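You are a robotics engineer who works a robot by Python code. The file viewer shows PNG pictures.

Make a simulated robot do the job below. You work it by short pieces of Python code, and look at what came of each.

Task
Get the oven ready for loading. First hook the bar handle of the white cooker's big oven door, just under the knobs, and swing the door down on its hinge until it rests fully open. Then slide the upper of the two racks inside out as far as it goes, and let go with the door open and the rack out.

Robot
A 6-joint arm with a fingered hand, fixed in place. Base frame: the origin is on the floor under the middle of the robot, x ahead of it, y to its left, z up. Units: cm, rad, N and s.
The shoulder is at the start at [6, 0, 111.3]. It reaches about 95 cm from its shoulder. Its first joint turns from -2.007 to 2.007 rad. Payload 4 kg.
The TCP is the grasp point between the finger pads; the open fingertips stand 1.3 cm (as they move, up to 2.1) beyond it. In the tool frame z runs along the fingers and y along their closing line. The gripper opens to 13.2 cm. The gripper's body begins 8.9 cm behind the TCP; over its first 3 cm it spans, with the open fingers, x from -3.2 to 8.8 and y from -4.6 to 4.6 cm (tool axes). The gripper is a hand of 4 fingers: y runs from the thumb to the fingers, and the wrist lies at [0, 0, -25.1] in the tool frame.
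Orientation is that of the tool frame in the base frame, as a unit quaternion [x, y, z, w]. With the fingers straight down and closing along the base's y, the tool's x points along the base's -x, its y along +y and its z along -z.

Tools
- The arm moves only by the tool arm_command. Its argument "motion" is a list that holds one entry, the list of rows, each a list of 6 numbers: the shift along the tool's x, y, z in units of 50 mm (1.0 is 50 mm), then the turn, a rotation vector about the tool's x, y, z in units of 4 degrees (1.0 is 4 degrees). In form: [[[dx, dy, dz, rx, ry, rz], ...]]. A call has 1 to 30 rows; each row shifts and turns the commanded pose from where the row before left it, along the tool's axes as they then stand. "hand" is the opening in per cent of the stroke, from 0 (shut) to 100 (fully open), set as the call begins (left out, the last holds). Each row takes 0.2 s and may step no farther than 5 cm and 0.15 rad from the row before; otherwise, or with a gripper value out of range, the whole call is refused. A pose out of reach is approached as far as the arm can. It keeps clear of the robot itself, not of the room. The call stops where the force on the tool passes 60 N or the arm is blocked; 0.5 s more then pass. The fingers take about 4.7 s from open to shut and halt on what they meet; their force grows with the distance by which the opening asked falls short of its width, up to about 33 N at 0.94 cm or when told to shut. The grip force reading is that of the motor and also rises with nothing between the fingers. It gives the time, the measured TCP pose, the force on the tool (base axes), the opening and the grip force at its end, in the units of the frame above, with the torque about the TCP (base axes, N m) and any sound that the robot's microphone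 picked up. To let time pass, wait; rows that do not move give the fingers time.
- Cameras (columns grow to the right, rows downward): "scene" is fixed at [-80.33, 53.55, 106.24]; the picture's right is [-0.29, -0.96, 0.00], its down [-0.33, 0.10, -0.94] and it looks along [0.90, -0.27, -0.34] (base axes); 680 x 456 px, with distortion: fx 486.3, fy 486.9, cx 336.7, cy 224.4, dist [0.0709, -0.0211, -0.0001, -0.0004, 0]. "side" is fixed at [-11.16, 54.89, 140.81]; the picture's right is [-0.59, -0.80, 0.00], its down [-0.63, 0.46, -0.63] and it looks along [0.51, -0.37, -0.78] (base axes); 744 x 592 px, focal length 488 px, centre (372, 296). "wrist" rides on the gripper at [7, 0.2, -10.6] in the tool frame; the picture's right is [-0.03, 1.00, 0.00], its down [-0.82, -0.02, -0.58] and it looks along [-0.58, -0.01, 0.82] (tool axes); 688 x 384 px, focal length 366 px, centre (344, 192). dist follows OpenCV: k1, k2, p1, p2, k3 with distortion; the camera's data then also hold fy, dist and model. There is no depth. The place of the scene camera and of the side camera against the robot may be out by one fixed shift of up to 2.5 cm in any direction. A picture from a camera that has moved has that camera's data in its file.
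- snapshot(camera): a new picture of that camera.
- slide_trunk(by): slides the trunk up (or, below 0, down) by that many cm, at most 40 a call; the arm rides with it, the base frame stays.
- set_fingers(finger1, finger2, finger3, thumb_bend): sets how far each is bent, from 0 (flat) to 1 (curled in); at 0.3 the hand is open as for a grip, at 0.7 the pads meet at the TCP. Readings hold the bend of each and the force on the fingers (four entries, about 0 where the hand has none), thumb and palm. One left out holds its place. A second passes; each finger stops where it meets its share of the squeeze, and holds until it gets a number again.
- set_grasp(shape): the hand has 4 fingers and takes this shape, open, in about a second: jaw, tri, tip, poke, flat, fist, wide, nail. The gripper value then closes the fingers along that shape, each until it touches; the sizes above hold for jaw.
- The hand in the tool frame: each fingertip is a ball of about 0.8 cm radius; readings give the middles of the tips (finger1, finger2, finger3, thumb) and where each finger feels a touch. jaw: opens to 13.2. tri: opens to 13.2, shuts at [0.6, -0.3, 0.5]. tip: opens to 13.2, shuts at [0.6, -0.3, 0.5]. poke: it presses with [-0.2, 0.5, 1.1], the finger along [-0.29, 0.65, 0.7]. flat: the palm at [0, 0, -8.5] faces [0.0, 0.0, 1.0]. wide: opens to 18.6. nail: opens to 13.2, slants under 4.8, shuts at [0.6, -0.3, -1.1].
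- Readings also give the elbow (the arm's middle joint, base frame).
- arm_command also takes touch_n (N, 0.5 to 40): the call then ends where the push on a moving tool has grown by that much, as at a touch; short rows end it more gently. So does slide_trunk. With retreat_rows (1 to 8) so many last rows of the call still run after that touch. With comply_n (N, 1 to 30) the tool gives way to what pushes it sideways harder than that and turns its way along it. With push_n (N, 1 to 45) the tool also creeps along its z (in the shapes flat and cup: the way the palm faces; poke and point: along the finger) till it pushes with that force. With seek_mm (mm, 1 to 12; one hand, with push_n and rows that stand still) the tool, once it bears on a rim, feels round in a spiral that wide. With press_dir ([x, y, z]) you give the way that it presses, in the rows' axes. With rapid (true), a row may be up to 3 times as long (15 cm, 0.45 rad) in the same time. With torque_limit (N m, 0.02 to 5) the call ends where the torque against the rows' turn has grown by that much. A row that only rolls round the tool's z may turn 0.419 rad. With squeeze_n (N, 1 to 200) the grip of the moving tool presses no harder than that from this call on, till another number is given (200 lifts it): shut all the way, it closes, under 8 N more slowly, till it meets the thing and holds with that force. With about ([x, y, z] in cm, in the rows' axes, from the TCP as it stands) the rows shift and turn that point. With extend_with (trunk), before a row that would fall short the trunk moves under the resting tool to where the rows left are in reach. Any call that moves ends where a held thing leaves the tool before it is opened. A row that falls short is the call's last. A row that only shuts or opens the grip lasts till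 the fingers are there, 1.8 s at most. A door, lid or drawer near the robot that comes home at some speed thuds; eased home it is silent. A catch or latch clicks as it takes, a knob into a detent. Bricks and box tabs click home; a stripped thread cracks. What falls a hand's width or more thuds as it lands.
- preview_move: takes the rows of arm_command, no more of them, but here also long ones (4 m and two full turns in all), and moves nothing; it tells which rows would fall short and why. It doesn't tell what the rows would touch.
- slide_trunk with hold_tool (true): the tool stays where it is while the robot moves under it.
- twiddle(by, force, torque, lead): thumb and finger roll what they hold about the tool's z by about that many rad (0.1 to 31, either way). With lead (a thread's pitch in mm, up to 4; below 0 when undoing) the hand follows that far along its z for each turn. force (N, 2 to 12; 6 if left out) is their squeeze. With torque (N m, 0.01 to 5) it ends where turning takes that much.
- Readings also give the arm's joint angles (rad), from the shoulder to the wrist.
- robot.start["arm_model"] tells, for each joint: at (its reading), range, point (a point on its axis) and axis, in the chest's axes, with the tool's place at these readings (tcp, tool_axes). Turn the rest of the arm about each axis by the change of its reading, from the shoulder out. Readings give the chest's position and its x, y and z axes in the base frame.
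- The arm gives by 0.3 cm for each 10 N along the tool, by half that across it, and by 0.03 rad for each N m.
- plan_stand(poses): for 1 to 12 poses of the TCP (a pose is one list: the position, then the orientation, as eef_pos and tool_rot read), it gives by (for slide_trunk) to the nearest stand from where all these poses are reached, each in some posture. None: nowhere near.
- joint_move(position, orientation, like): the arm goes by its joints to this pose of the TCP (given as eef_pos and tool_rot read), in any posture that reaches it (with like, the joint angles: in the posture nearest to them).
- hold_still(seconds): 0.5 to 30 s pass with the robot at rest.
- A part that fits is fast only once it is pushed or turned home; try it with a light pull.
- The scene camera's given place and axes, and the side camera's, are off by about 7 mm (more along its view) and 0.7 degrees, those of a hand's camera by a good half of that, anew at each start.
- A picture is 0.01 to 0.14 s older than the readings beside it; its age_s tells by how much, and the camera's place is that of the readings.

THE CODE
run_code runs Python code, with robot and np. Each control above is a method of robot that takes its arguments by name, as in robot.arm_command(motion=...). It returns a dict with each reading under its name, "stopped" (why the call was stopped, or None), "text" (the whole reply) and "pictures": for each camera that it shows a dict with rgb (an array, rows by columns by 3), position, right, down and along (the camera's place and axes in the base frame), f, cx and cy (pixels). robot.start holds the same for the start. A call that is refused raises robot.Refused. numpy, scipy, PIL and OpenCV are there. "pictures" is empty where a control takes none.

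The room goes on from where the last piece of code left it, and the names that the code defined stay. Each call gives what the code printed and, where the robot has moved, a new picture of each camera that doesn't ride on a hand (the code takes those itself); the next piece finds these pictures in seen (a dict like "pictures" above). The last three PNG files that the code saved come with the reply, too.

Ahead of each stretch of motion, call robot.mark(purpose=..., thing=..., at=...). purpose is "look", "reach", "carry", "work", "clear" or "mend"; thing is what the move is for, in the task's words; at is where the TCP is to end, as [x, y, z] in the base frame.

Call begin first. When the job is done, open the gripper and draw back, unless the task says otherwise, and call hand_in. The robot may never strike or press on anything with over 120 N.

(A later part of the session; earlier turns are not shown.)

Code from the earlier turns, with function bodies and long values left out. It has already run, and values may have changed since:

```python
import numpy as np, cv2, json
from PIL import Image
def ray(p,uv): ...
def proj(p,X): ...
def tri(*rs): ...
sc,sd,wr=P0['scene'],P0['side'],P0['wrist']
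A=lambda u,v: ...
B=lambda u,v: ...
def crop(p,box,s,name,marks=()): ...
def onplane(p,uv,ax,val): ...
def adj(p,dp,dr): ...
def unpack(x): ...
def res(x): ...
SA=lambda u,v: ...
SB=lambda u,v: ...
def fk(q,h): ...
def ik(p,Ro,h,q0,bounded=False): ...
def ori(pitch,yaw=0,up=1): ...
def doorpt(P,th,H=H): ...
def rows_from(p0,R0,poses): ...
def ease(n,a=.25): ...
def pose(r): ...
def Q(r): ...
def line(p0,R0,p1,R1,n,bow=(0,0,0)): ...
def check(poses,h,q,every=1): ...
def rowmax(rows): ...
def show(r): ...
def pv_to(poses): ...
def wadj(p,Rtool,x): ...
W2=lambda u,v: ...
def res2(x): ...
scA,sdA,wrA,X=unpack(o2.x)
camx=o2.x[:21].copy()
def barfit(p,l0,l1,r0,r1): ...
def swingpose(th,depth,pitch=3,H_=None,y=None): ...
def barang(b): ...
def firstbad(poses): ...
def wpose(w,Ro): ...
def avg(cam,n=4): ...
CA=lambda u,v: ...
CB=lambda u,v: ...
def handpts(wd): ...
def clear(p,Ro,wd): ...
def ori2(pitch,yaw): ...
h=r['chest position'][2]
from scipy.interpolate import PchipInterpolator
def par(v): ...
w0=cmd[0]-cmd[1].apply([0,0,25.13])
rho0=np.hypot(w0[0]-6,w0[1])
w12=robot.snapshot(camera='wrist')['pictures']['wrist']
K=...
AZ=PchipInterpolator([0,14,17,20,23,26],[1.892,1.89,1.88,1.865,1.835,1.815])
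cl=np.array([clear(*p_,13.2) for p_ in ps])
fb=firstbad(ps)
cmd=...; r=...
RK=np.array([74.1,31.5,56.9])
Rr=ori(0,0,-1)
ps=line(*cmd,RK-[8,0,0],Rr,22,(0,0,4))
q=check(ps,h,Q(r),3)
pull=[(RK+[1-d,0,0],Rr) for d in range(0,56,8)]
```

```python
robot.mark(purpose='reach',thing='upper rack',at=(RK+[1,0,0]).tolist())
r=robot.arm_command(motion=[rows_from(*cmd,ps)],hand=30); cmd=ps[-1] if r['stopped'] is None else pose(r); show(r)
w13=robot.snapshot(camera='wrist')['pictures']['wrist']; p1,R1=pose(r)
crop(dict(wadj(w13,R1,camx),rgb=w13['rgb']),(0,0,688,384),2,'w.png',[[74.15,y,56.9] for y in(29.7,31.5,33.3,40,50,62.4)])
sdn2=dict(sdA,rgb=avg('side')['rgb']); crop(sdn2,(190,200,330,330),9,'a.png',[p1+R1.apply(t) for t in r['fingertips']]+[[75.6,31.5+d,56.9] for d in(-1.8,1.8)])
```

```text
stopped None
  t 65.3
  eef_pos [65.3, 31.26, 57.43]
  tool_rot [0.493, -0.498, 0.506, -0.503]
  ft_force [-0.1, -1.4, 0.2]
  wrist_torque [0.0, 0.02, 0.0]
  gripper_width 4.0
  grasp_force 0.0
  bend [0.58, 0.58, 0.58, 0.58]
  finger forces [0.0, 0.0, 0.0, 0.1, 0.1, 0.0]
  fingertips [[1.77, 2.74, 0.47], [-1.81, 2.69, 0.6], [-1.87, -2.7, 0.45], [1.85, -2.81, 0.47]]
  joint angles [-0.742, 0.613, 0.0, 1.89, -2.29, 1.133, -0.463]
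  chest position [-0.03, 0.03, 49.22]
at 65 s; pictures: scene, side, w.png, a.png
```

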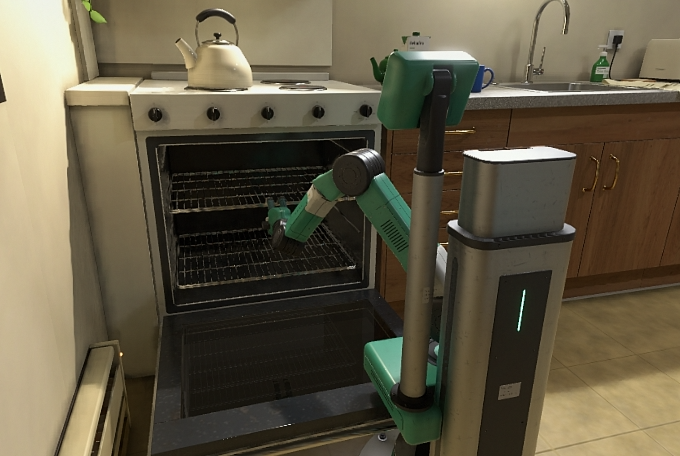

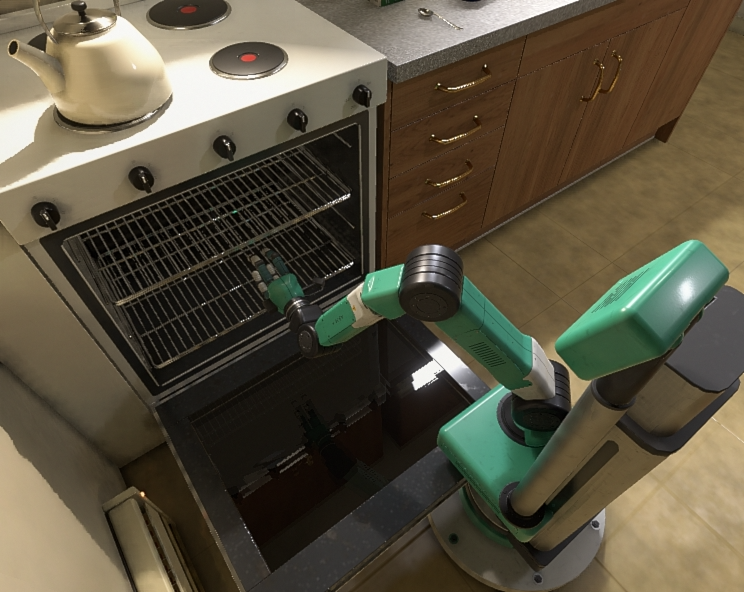

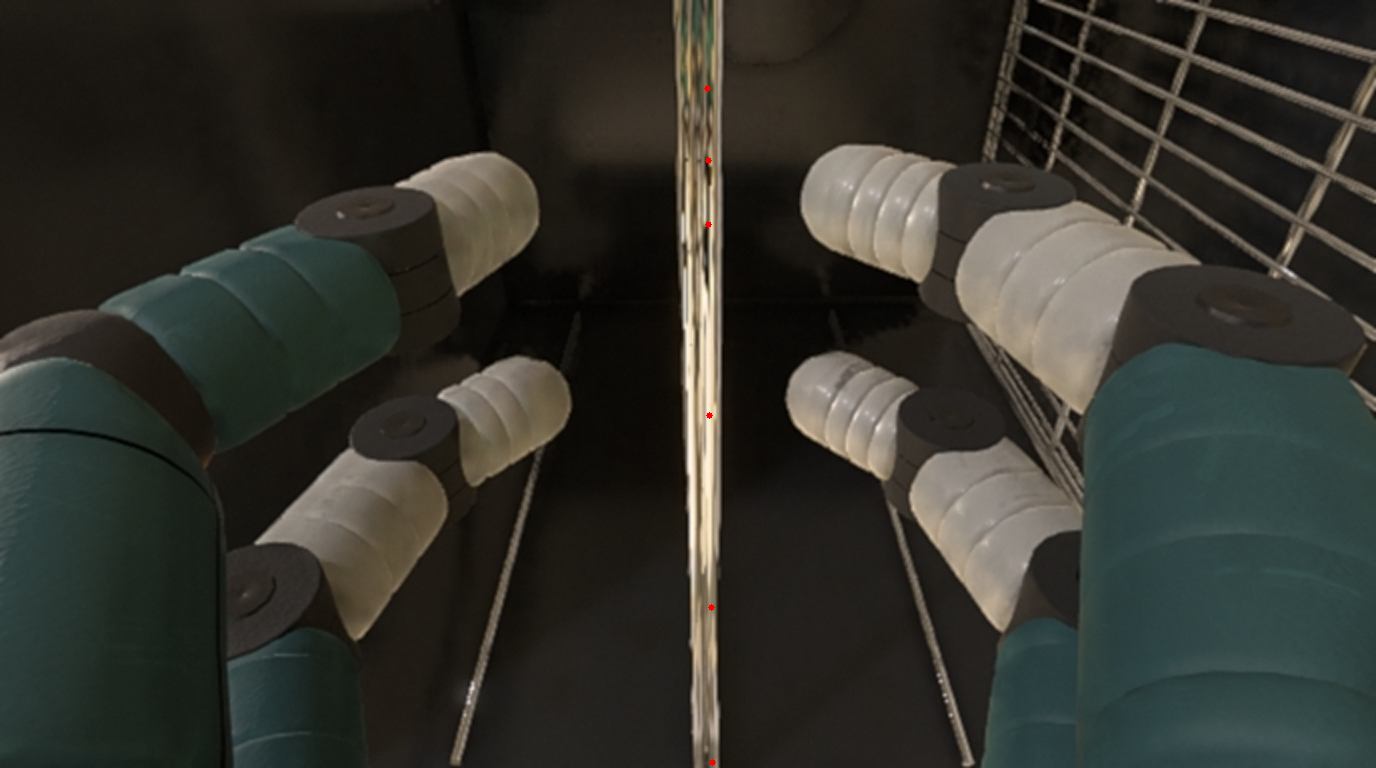

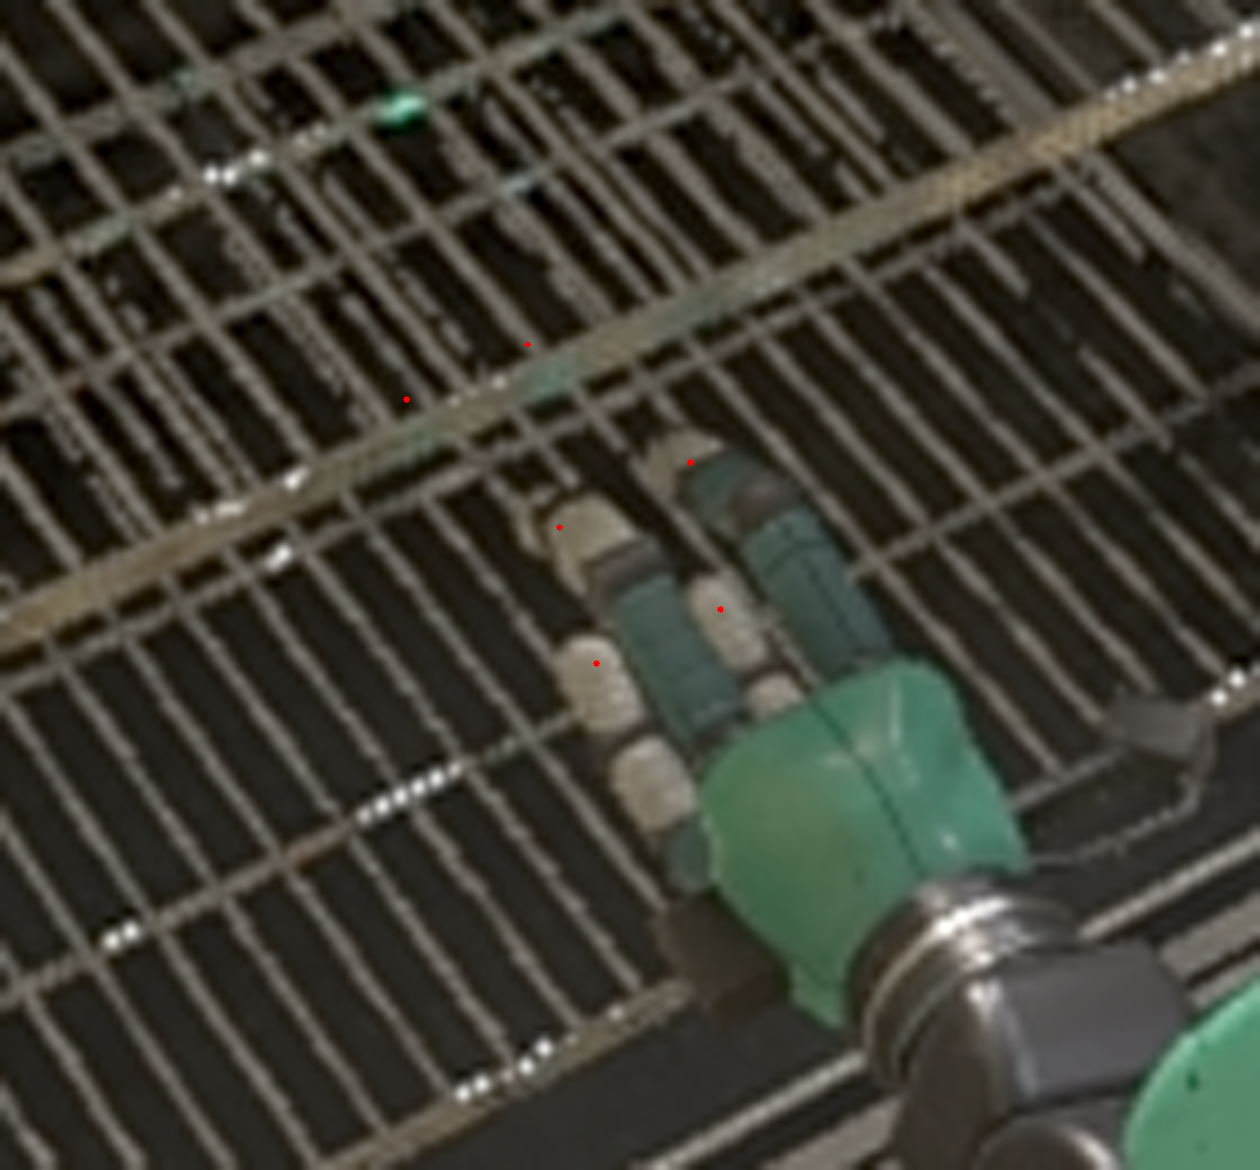

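```python
cmd=pose(r); ps=line(*cmd,[75.2,31.4,57.05],Rr,8)
robot.mark(purpose='reach',thing='upper rack',at=ps[-1][0].tolist())
r=robot.arm_command(motion=[rows_from(*cmd,ps)]); cmd=ps[-1]; show(r)
if r['stopped'] is None and np.linalg.norm(r['ft_force'])<4:
    r=robot.arm_command(motion=[[[0]*6]*2],hand=0); print(r['text'])
w14=robot.snapshot(camera='wrist')['pictures']['wrist']; crop(w14,(0,0,688,384),2,'w.png')
sdn2=dict(sdA,rgb=avg('side')['rgb']); crop(sdn2,(190,200,330,330),9,'a.png')
```

```text
stopped None
  t 67.4
  eef_pos [75.11, 31.33, 57.07]
  tool_rot [0.502, -0.501, 0.5, -0.497]
  ft_force [0.2, 0.1, -0.2]
  wrist_torque [0.03, -0.01, 0.03]
  gripper_width 4.0
  grasp_force 0.0
  bend [0.58, 0.58, 0.58, 0.58]
  finger forces [0.1, 0.0, 0.0, 0.0, 0.0, 0.0]
  fingertips [[1.77, 2.74, 0.47], [-1.81, 2.69, 0.6], [-1.87, -2.7, 0.45], [1.85, -2.81, 0.47]]
  joint angles [-0.62, 0.761, 0.0, 1.559, -2.328, 0.929, -0.565]
  chest position [-0.03, 0.03, 49.22]
t: 69.5
eef_pos: [75.26, 31.36, 57.09]
tool_rot: [0.501, -0.5, 0.501, -0.498]
ft_force: [1.0, 0.6, 2.1]
mean force: [0.02, 0.15, 0.38]
wrist_torque: [-0.03, 0.01, -0.01]
gripper_width: 0.51
grasp_force: 32.7
shape: jaw
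bend: [0.71, 0.71, 0.69, 0.68]
finger forces: [29.2, 30.0, 29.2, 0.0, 31.8, 0.0]
fingertips: [[1.81, 0.77, 0.41], [-1.8, 0.71, 0.5], [-1.73, -0.96, 0.44], [1.78, -0.97, 0.45]]
touch: [[1.82, 0.24, 0.38], [-1.8, 0.21, 0.48], [-1.77, -0.51, 0.45], [1.77, -0.63, 0.41]]
joint angles: [-0.62, 0.763, 0.0, 1.555, -2.328, 0.929, -0.567]
elbow: [29.97, 16.82, 74.75]
joints allow a turn about the tool's z of: [3.491, -2.443]
trunk travel left (down, up): [-19.9, 79.1]
chest position: [-0.03, 0.03, 49.22]
chest axes: [[1.0, 0.0, 0.0001], [0.0, 1.0, 0.0], [-0.0001, 0.0, 1.0]]
stops so far: 2
at 70 s; pictures: scene, side, w.png, a.png
```

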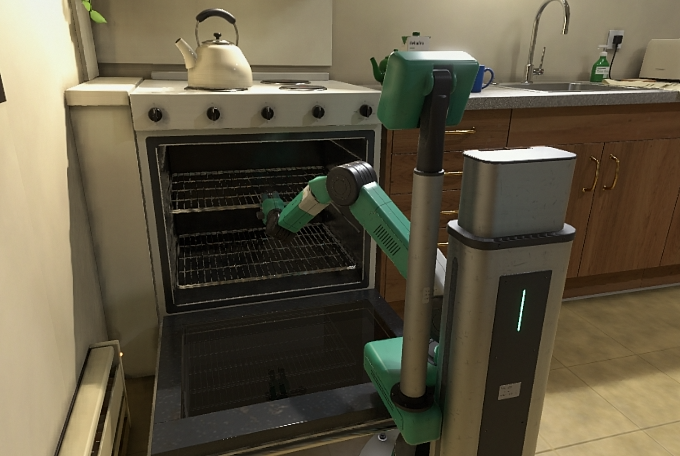

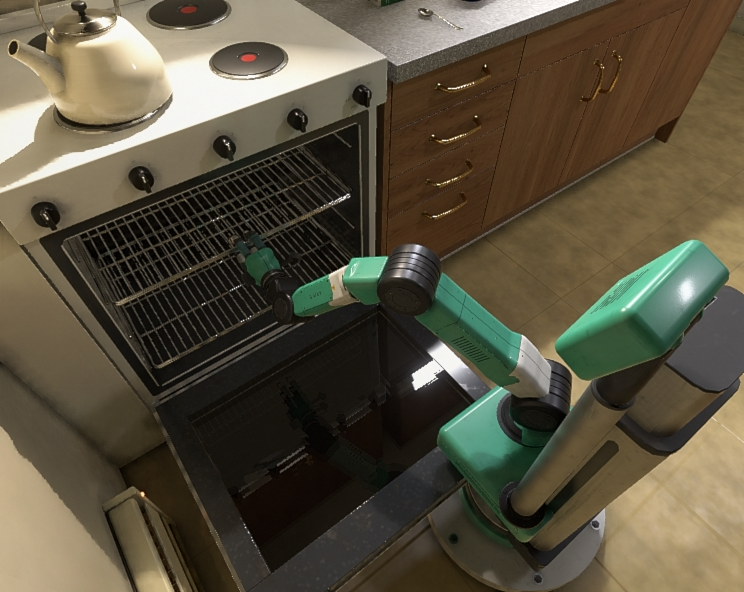

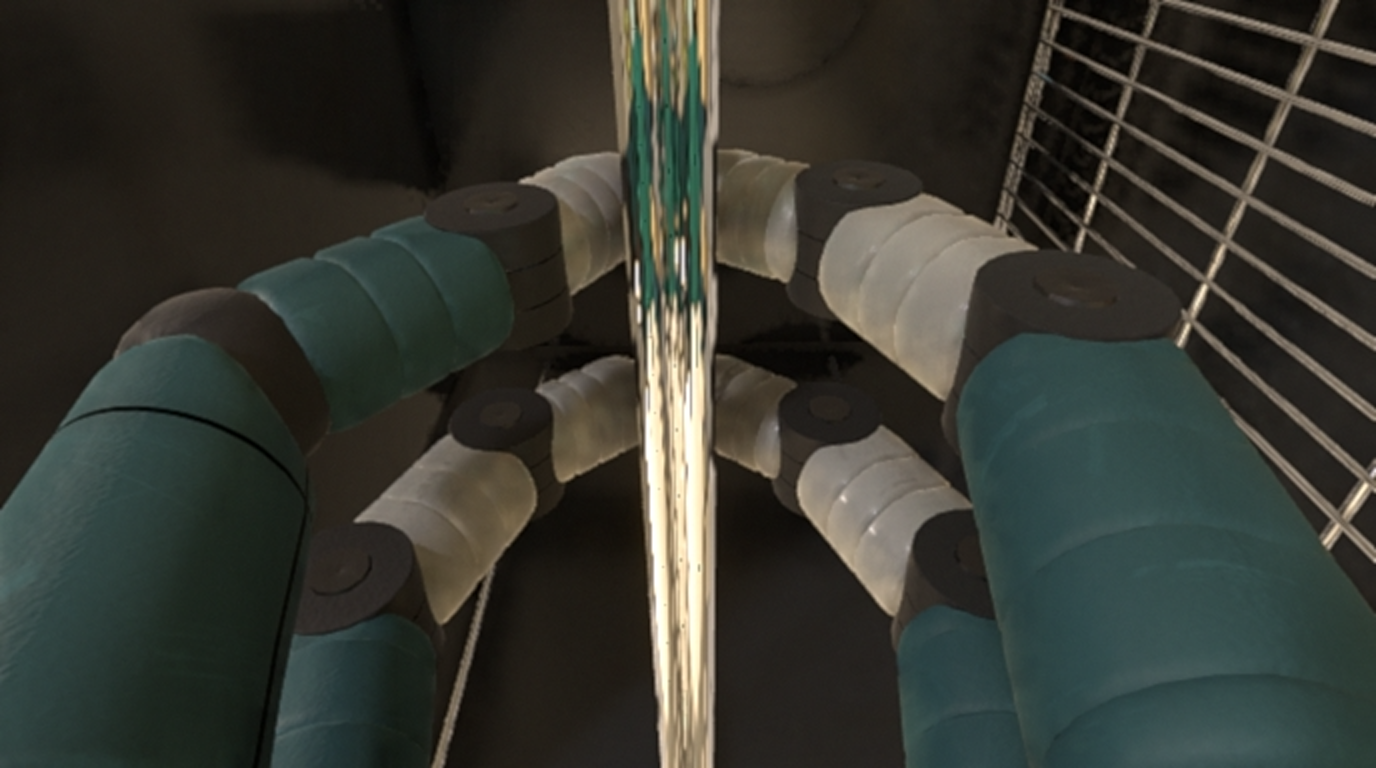

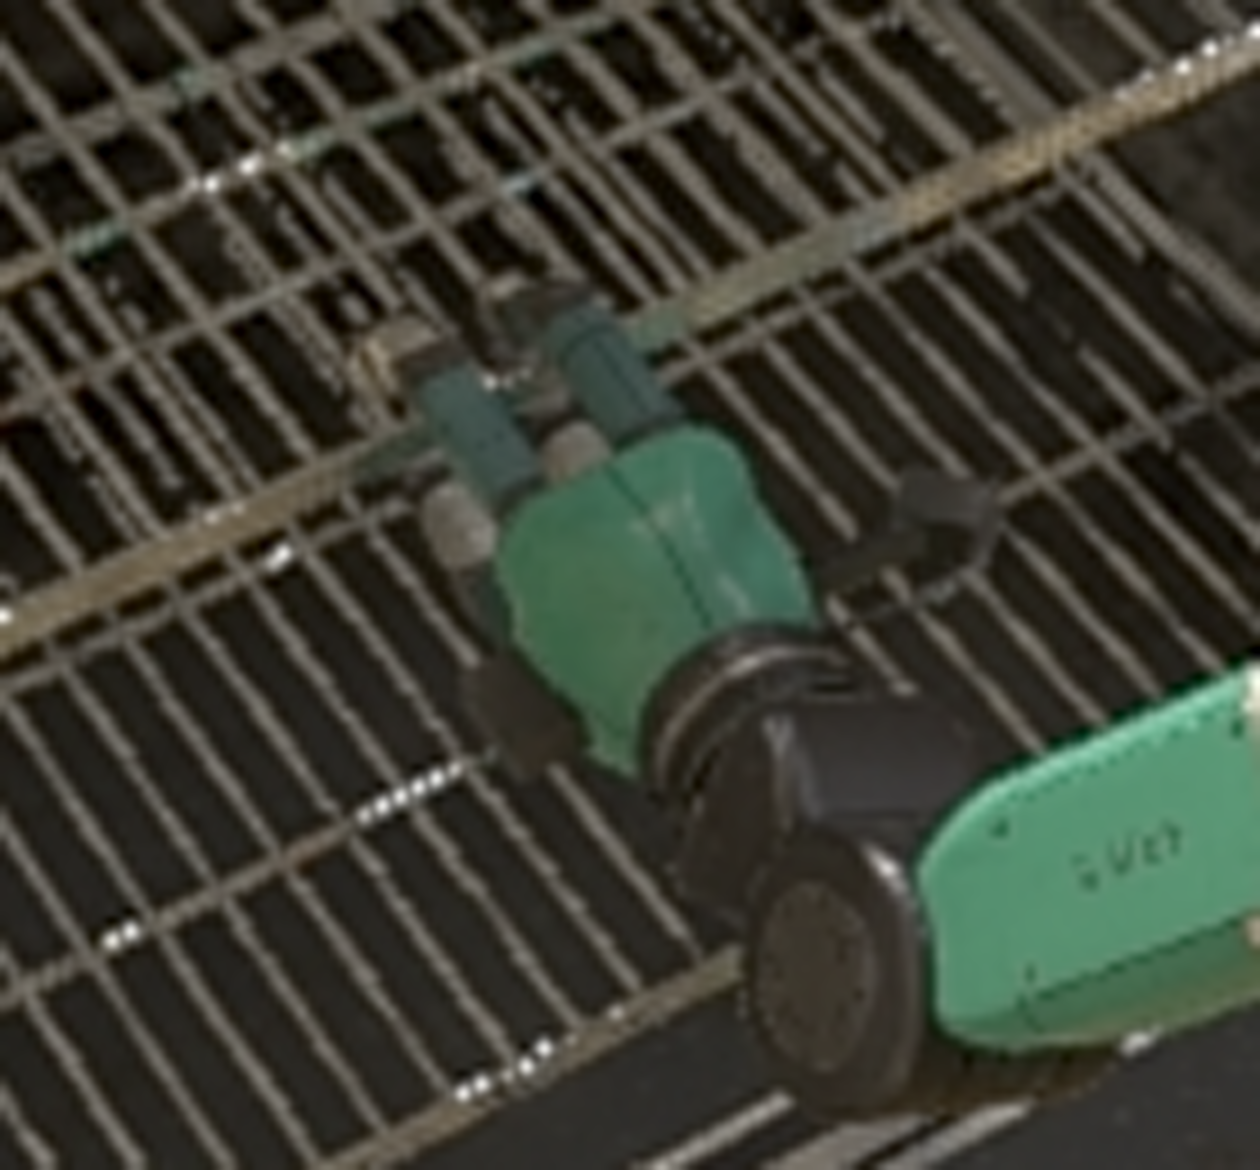

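```python
x_grip=r['eef_pos'][0]
cmd=pose(r); ps=line(*cmd,cmd[0]-[15,0,0],cmd[1],14)
robot.mark(purpose='work',thing='upper rack',at=[45,31.4,57.1])
r=robot.arm_command(motion=[rows_from(*cmd,ps)]); cmd=ps[-1] if r['stopped'] is None else pose(r); show(r)
if r['stopped'] is None and np.linalg.norm(r['ft_force'][1:])<12 and r['ft_force'][0]<25:
    ps=[(cmd[0]-[i+1,0,0],cmd[1]) for i in range(22)]
    r=robot.arm_command(motion=[rows_from(*cmd,ps)],touch_n=18); cmd=ps[-1] if r['stopped'] is None else pose(r); print(r['text'])
print('out',x_grip-r['eef_pos'][0])
w15=robot.snapshot(camera='wrist')['pictures']['wrist']; crop(w15,(0,0,688,384),2,'w.png')
```

```text
stopped None
  t 72.7
  eef_pos [60.26, 31.23, 57.1]
  tool_rot [0.502, -0.5, 0.501, -0.497]
  ft_force [1.2, 1.5, 0.9]
  wrist_torque [-0.05, -0.03, -0.05]
  gripper_width 0.51
  grasp_force 32.7
  bend [0.71, 0.71, 0.69, 0.68]
  finger forces [29.9, 30.5, 29.2, 0.0, 31.9, 0.1]
  fingertips [[1.81, 0.77, 0.41], [-1.8, 0.71, 0.5], [-1.73, -0.96, 0.44], [1.78, -0.97, 0.45]]
  joint angles [-0.824, 0.548, 0.0, 2.025, -2.231, 1.194, -0.443]
  chest position [-0.03, 0.03, 49.22]
t: 78.1
eef_pos: [49.16, 31.4, 57.08]
tool_rot: [0.502, -0.5, 0.501, -0.497]
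ft_force: [4.0, 3.3, 0.8]
wrist_torque: [-0.07, 0.06, 0.02]
gripper_width: 0.56
grasp_force: 32.9
shape: jaw
bend: [0.71, 0.71, 0.69, 0.68]
finger forces: [30.2, 31.2, 29.7, 0.0, 32.4, 0.0]
fingertips: [[1.81, 0.77, 0.41], [-1.84, 0.69, 0.39], [-1.73, -0.96, 0.44], [1.78, -0.97, 0.45]]
touch: [[1.77, 0.11, 0.36], [-1.78, 0.27, 0.37], [-1.8, -0.6, 0.48], [1.76, -0.61, 0.38]]
joint angles: [-1.045, 0.443, 0.0, 2.258, -2.051, 1.353, -0.393]
elbow: [16.34, 17.27, 83.02]
joints allow a turn about the tool's z of: [3.316, -2.618]
trunk travel left (down, up): [-19.9, 79.1]
chest position: [-0.02, 0.04, 49.22]
chest axes: [[1.0, 0.0, -0.0002], [0.0, 1.0, -0.0001], [0.0002, 0.0001, 1.0]]
stops so far: 2
stopped in row 13: the force on the tool changed by as much as was asked; the commanded pose now lies on the row's line, as far along as the tool got
out 26.10000000000001
at 78 s; pictures: scene, side, w.png
```

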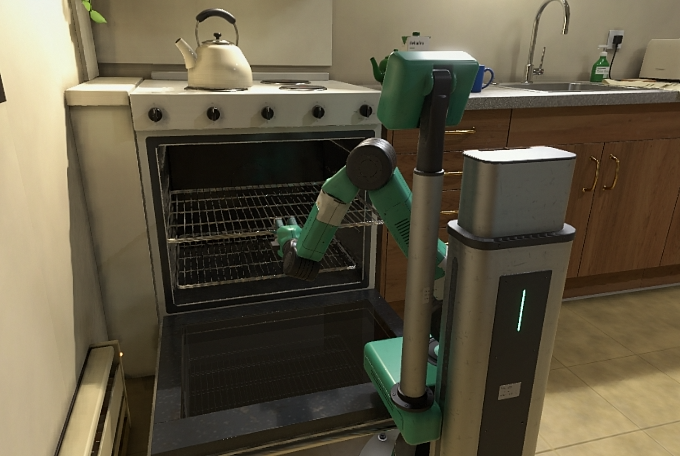

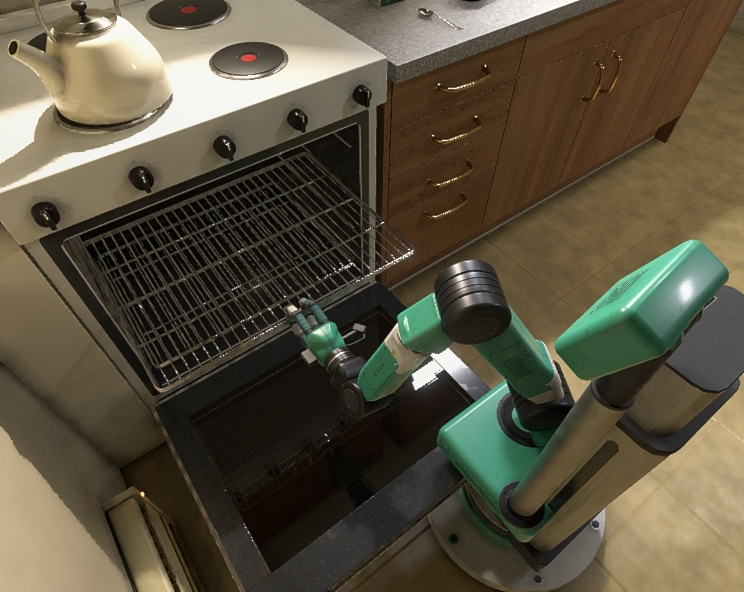

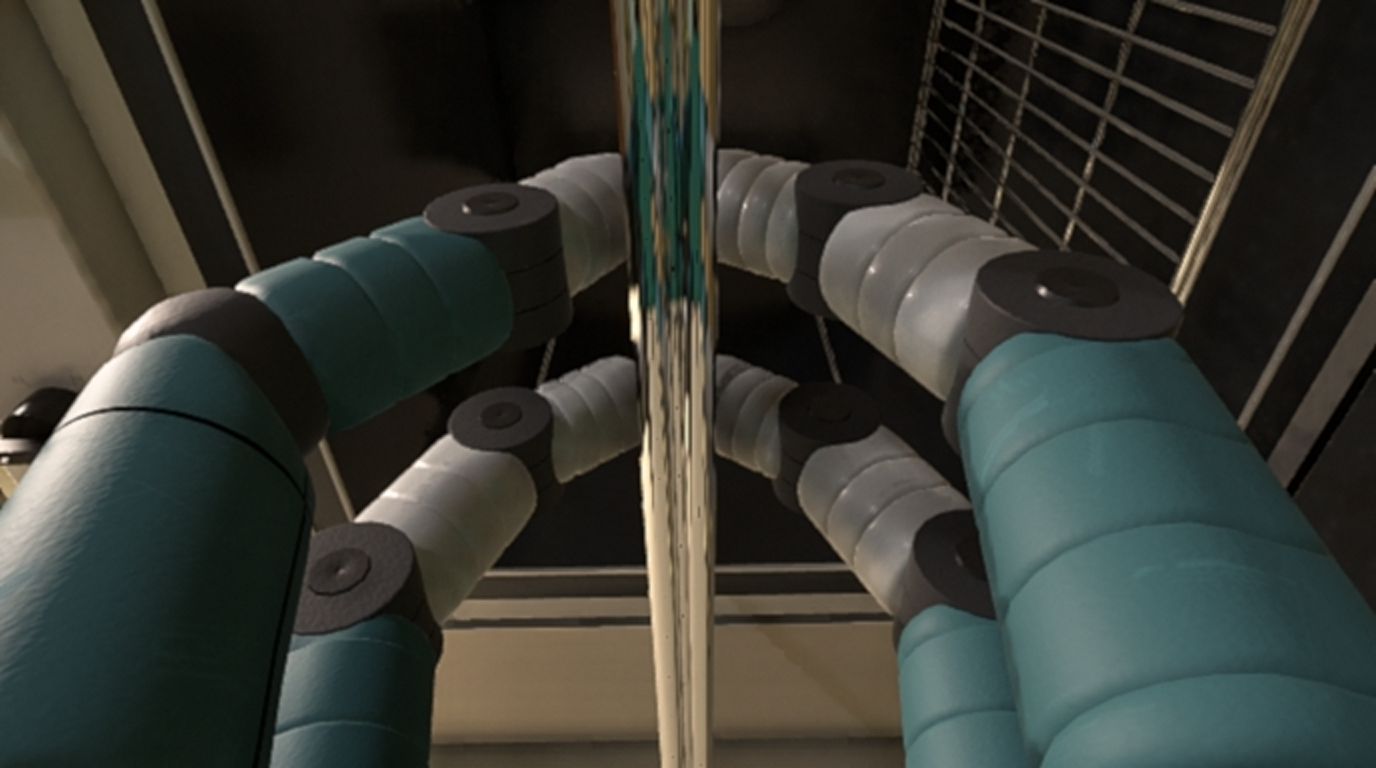

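```python
s_out=dict(seen)
cmd=pose(r); ps=[cmd]*6+[(cmd[0]+np.array([-16*s,2*s,6*max(0,(s-.25)/.75)**2]),cmd[1]) for s in ease(17,.35)]
print(firstbad(ps))
robot.mark(purpose='clear',thing='upper rack',at=ps[-1][0].tolist())
r=robot.arm_command(motion=[rows_from(*cmd,ps)],hand=100); print(r['text'])
s=robot.snapshot(camera='side')['pictures']['side']
d=np.abs(s['rgb'].astype(int)-s_out['side']['rgb']).clip(0,63).astype(np.uint8)*4
d0=np.abs(s['rgb'].astype(int)-sd['rgb']).clip(0,63).astype(np.uint8)*4
Image.fromarray(np.hstack([d,d0])).save('a.png')
```

```text
(None, '')
t: 84.9
eef_pos: [33.13, 33.21, 63.14]
tool_rot: [0.502, -0.501, 0.5, -0.497]
ft_force: [0.1, -0.5, 0.7]
wrist_torque: [0.01, 0.01, 0.01]
gripper_width: 13.06
grasp_force: 0.0
shape: jaw
bend: [0.3, 0.3, 0.3, 0.31]
finger forces: [0.1, 0.1, 0.1, 0.1, 0.0, 0.0]
fingertips: [[1.79, 7.43, 0.47], [-1.84, 7.39, 0.51], [-1.76, -7.36, 0.48], [1.76, -7.37, 0.55]]
joint angles: [-1.51, 0.25, 0.0, 2.297, -1.618, 1.532, -0.599]
elbow: [6.93, 13.33, 85.74]
joints allow a turn about the tool's z of: [3.491, -2.269]
trunk travel left (down, up): [-19.9, 79.1]
chest position: [-0.03, 0.03, 49.22]
chest axes: [[1.0, 0.0, 0.0], [0.0, 1.0, 0.0], [0.0, 0.0, 1.0]]
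stops so far: 2
at 85 s; pictures: scene, side, a.png
```

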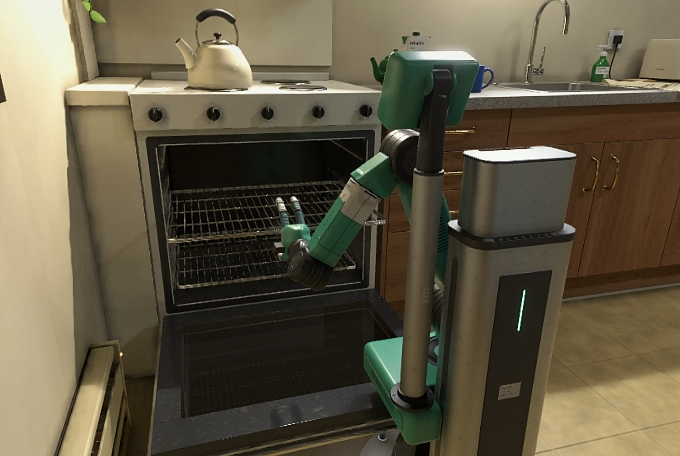

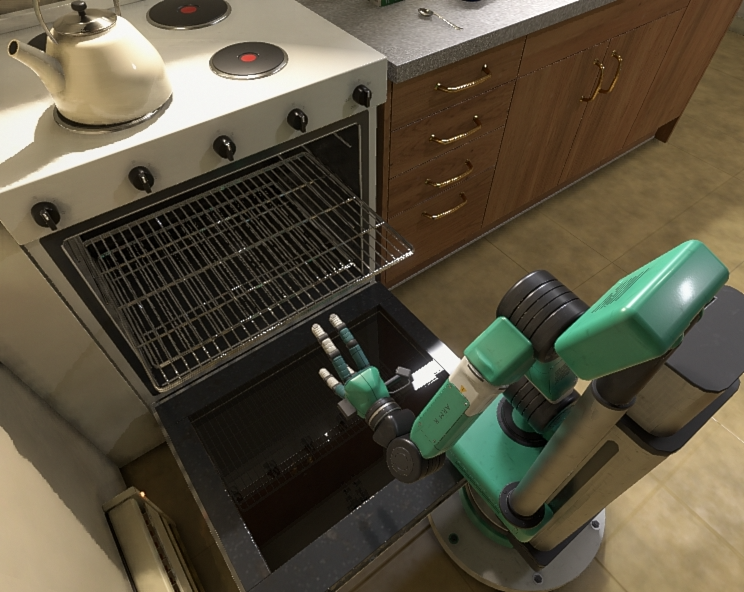

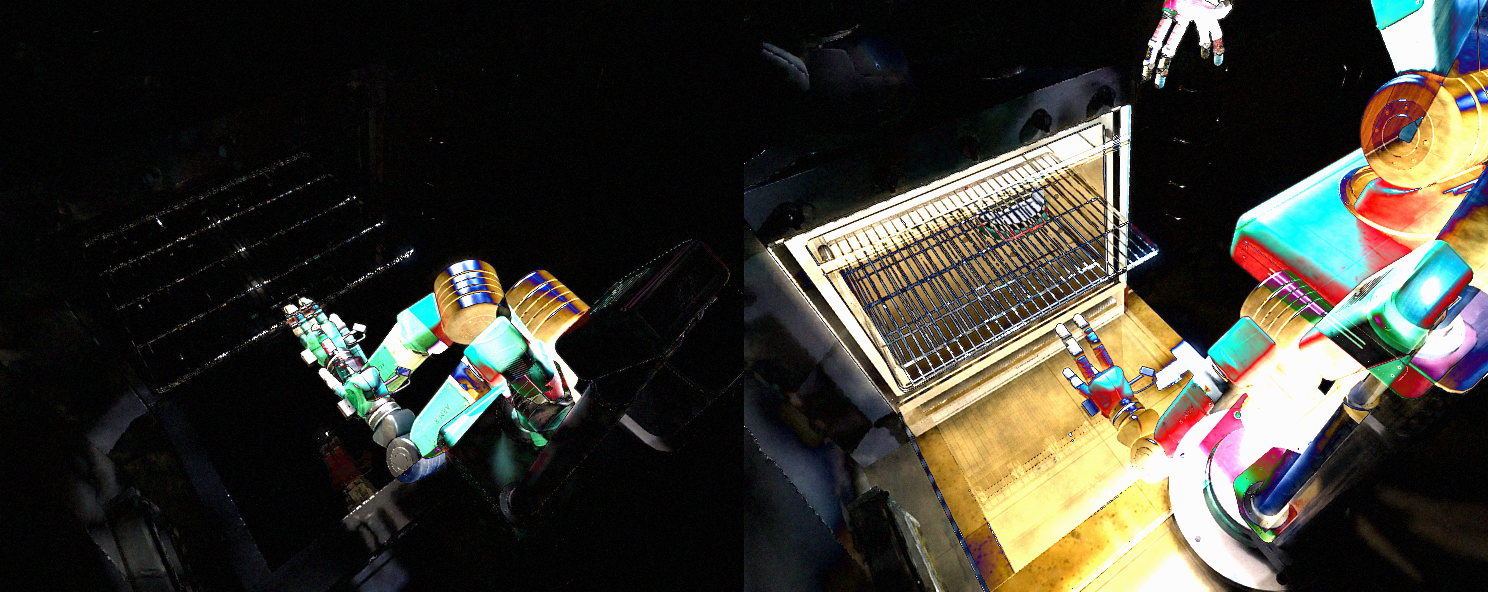

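```python
g=lambda im:cv2.cvtColor(np.ascontiguousarray(im[215:275,385:425]),cv2.COLOR_RGB2GRAY).astype(np.float32)
Image.fromarray(np.hstack([s_out['side']['rgb'][215:285,350:425],s['rgb'][215:285,350:425]])).resize((1500,700),Image.BICUBIC).save('a.png')
print(onplane(sdA,(412,253),2,57.0),onplane(sdA,(163,388),2,57.0))
```

```text
[47.67  0.67 57.  ] [47.99 61.89 57.  ]
at 85 s; pictures: a.png
```

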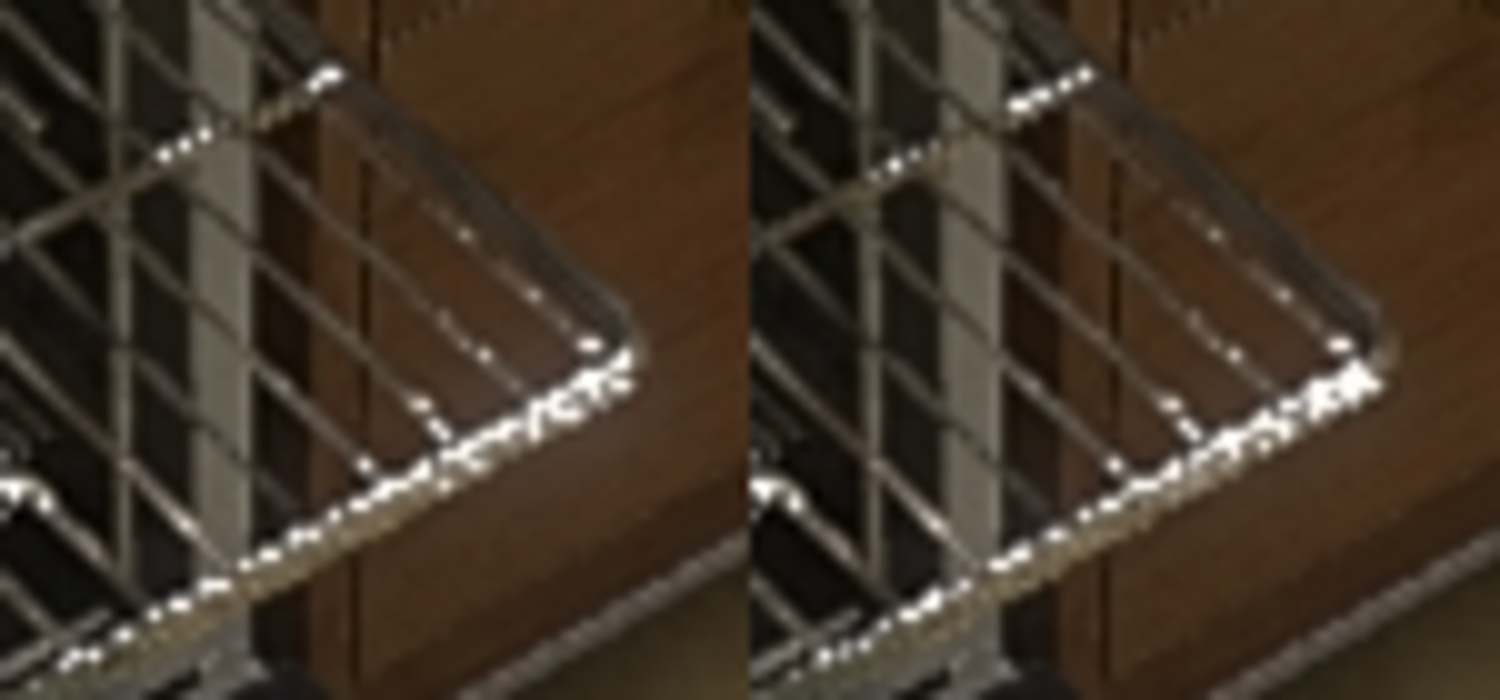

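Request:
hand_in()

```text
Handed in.
```

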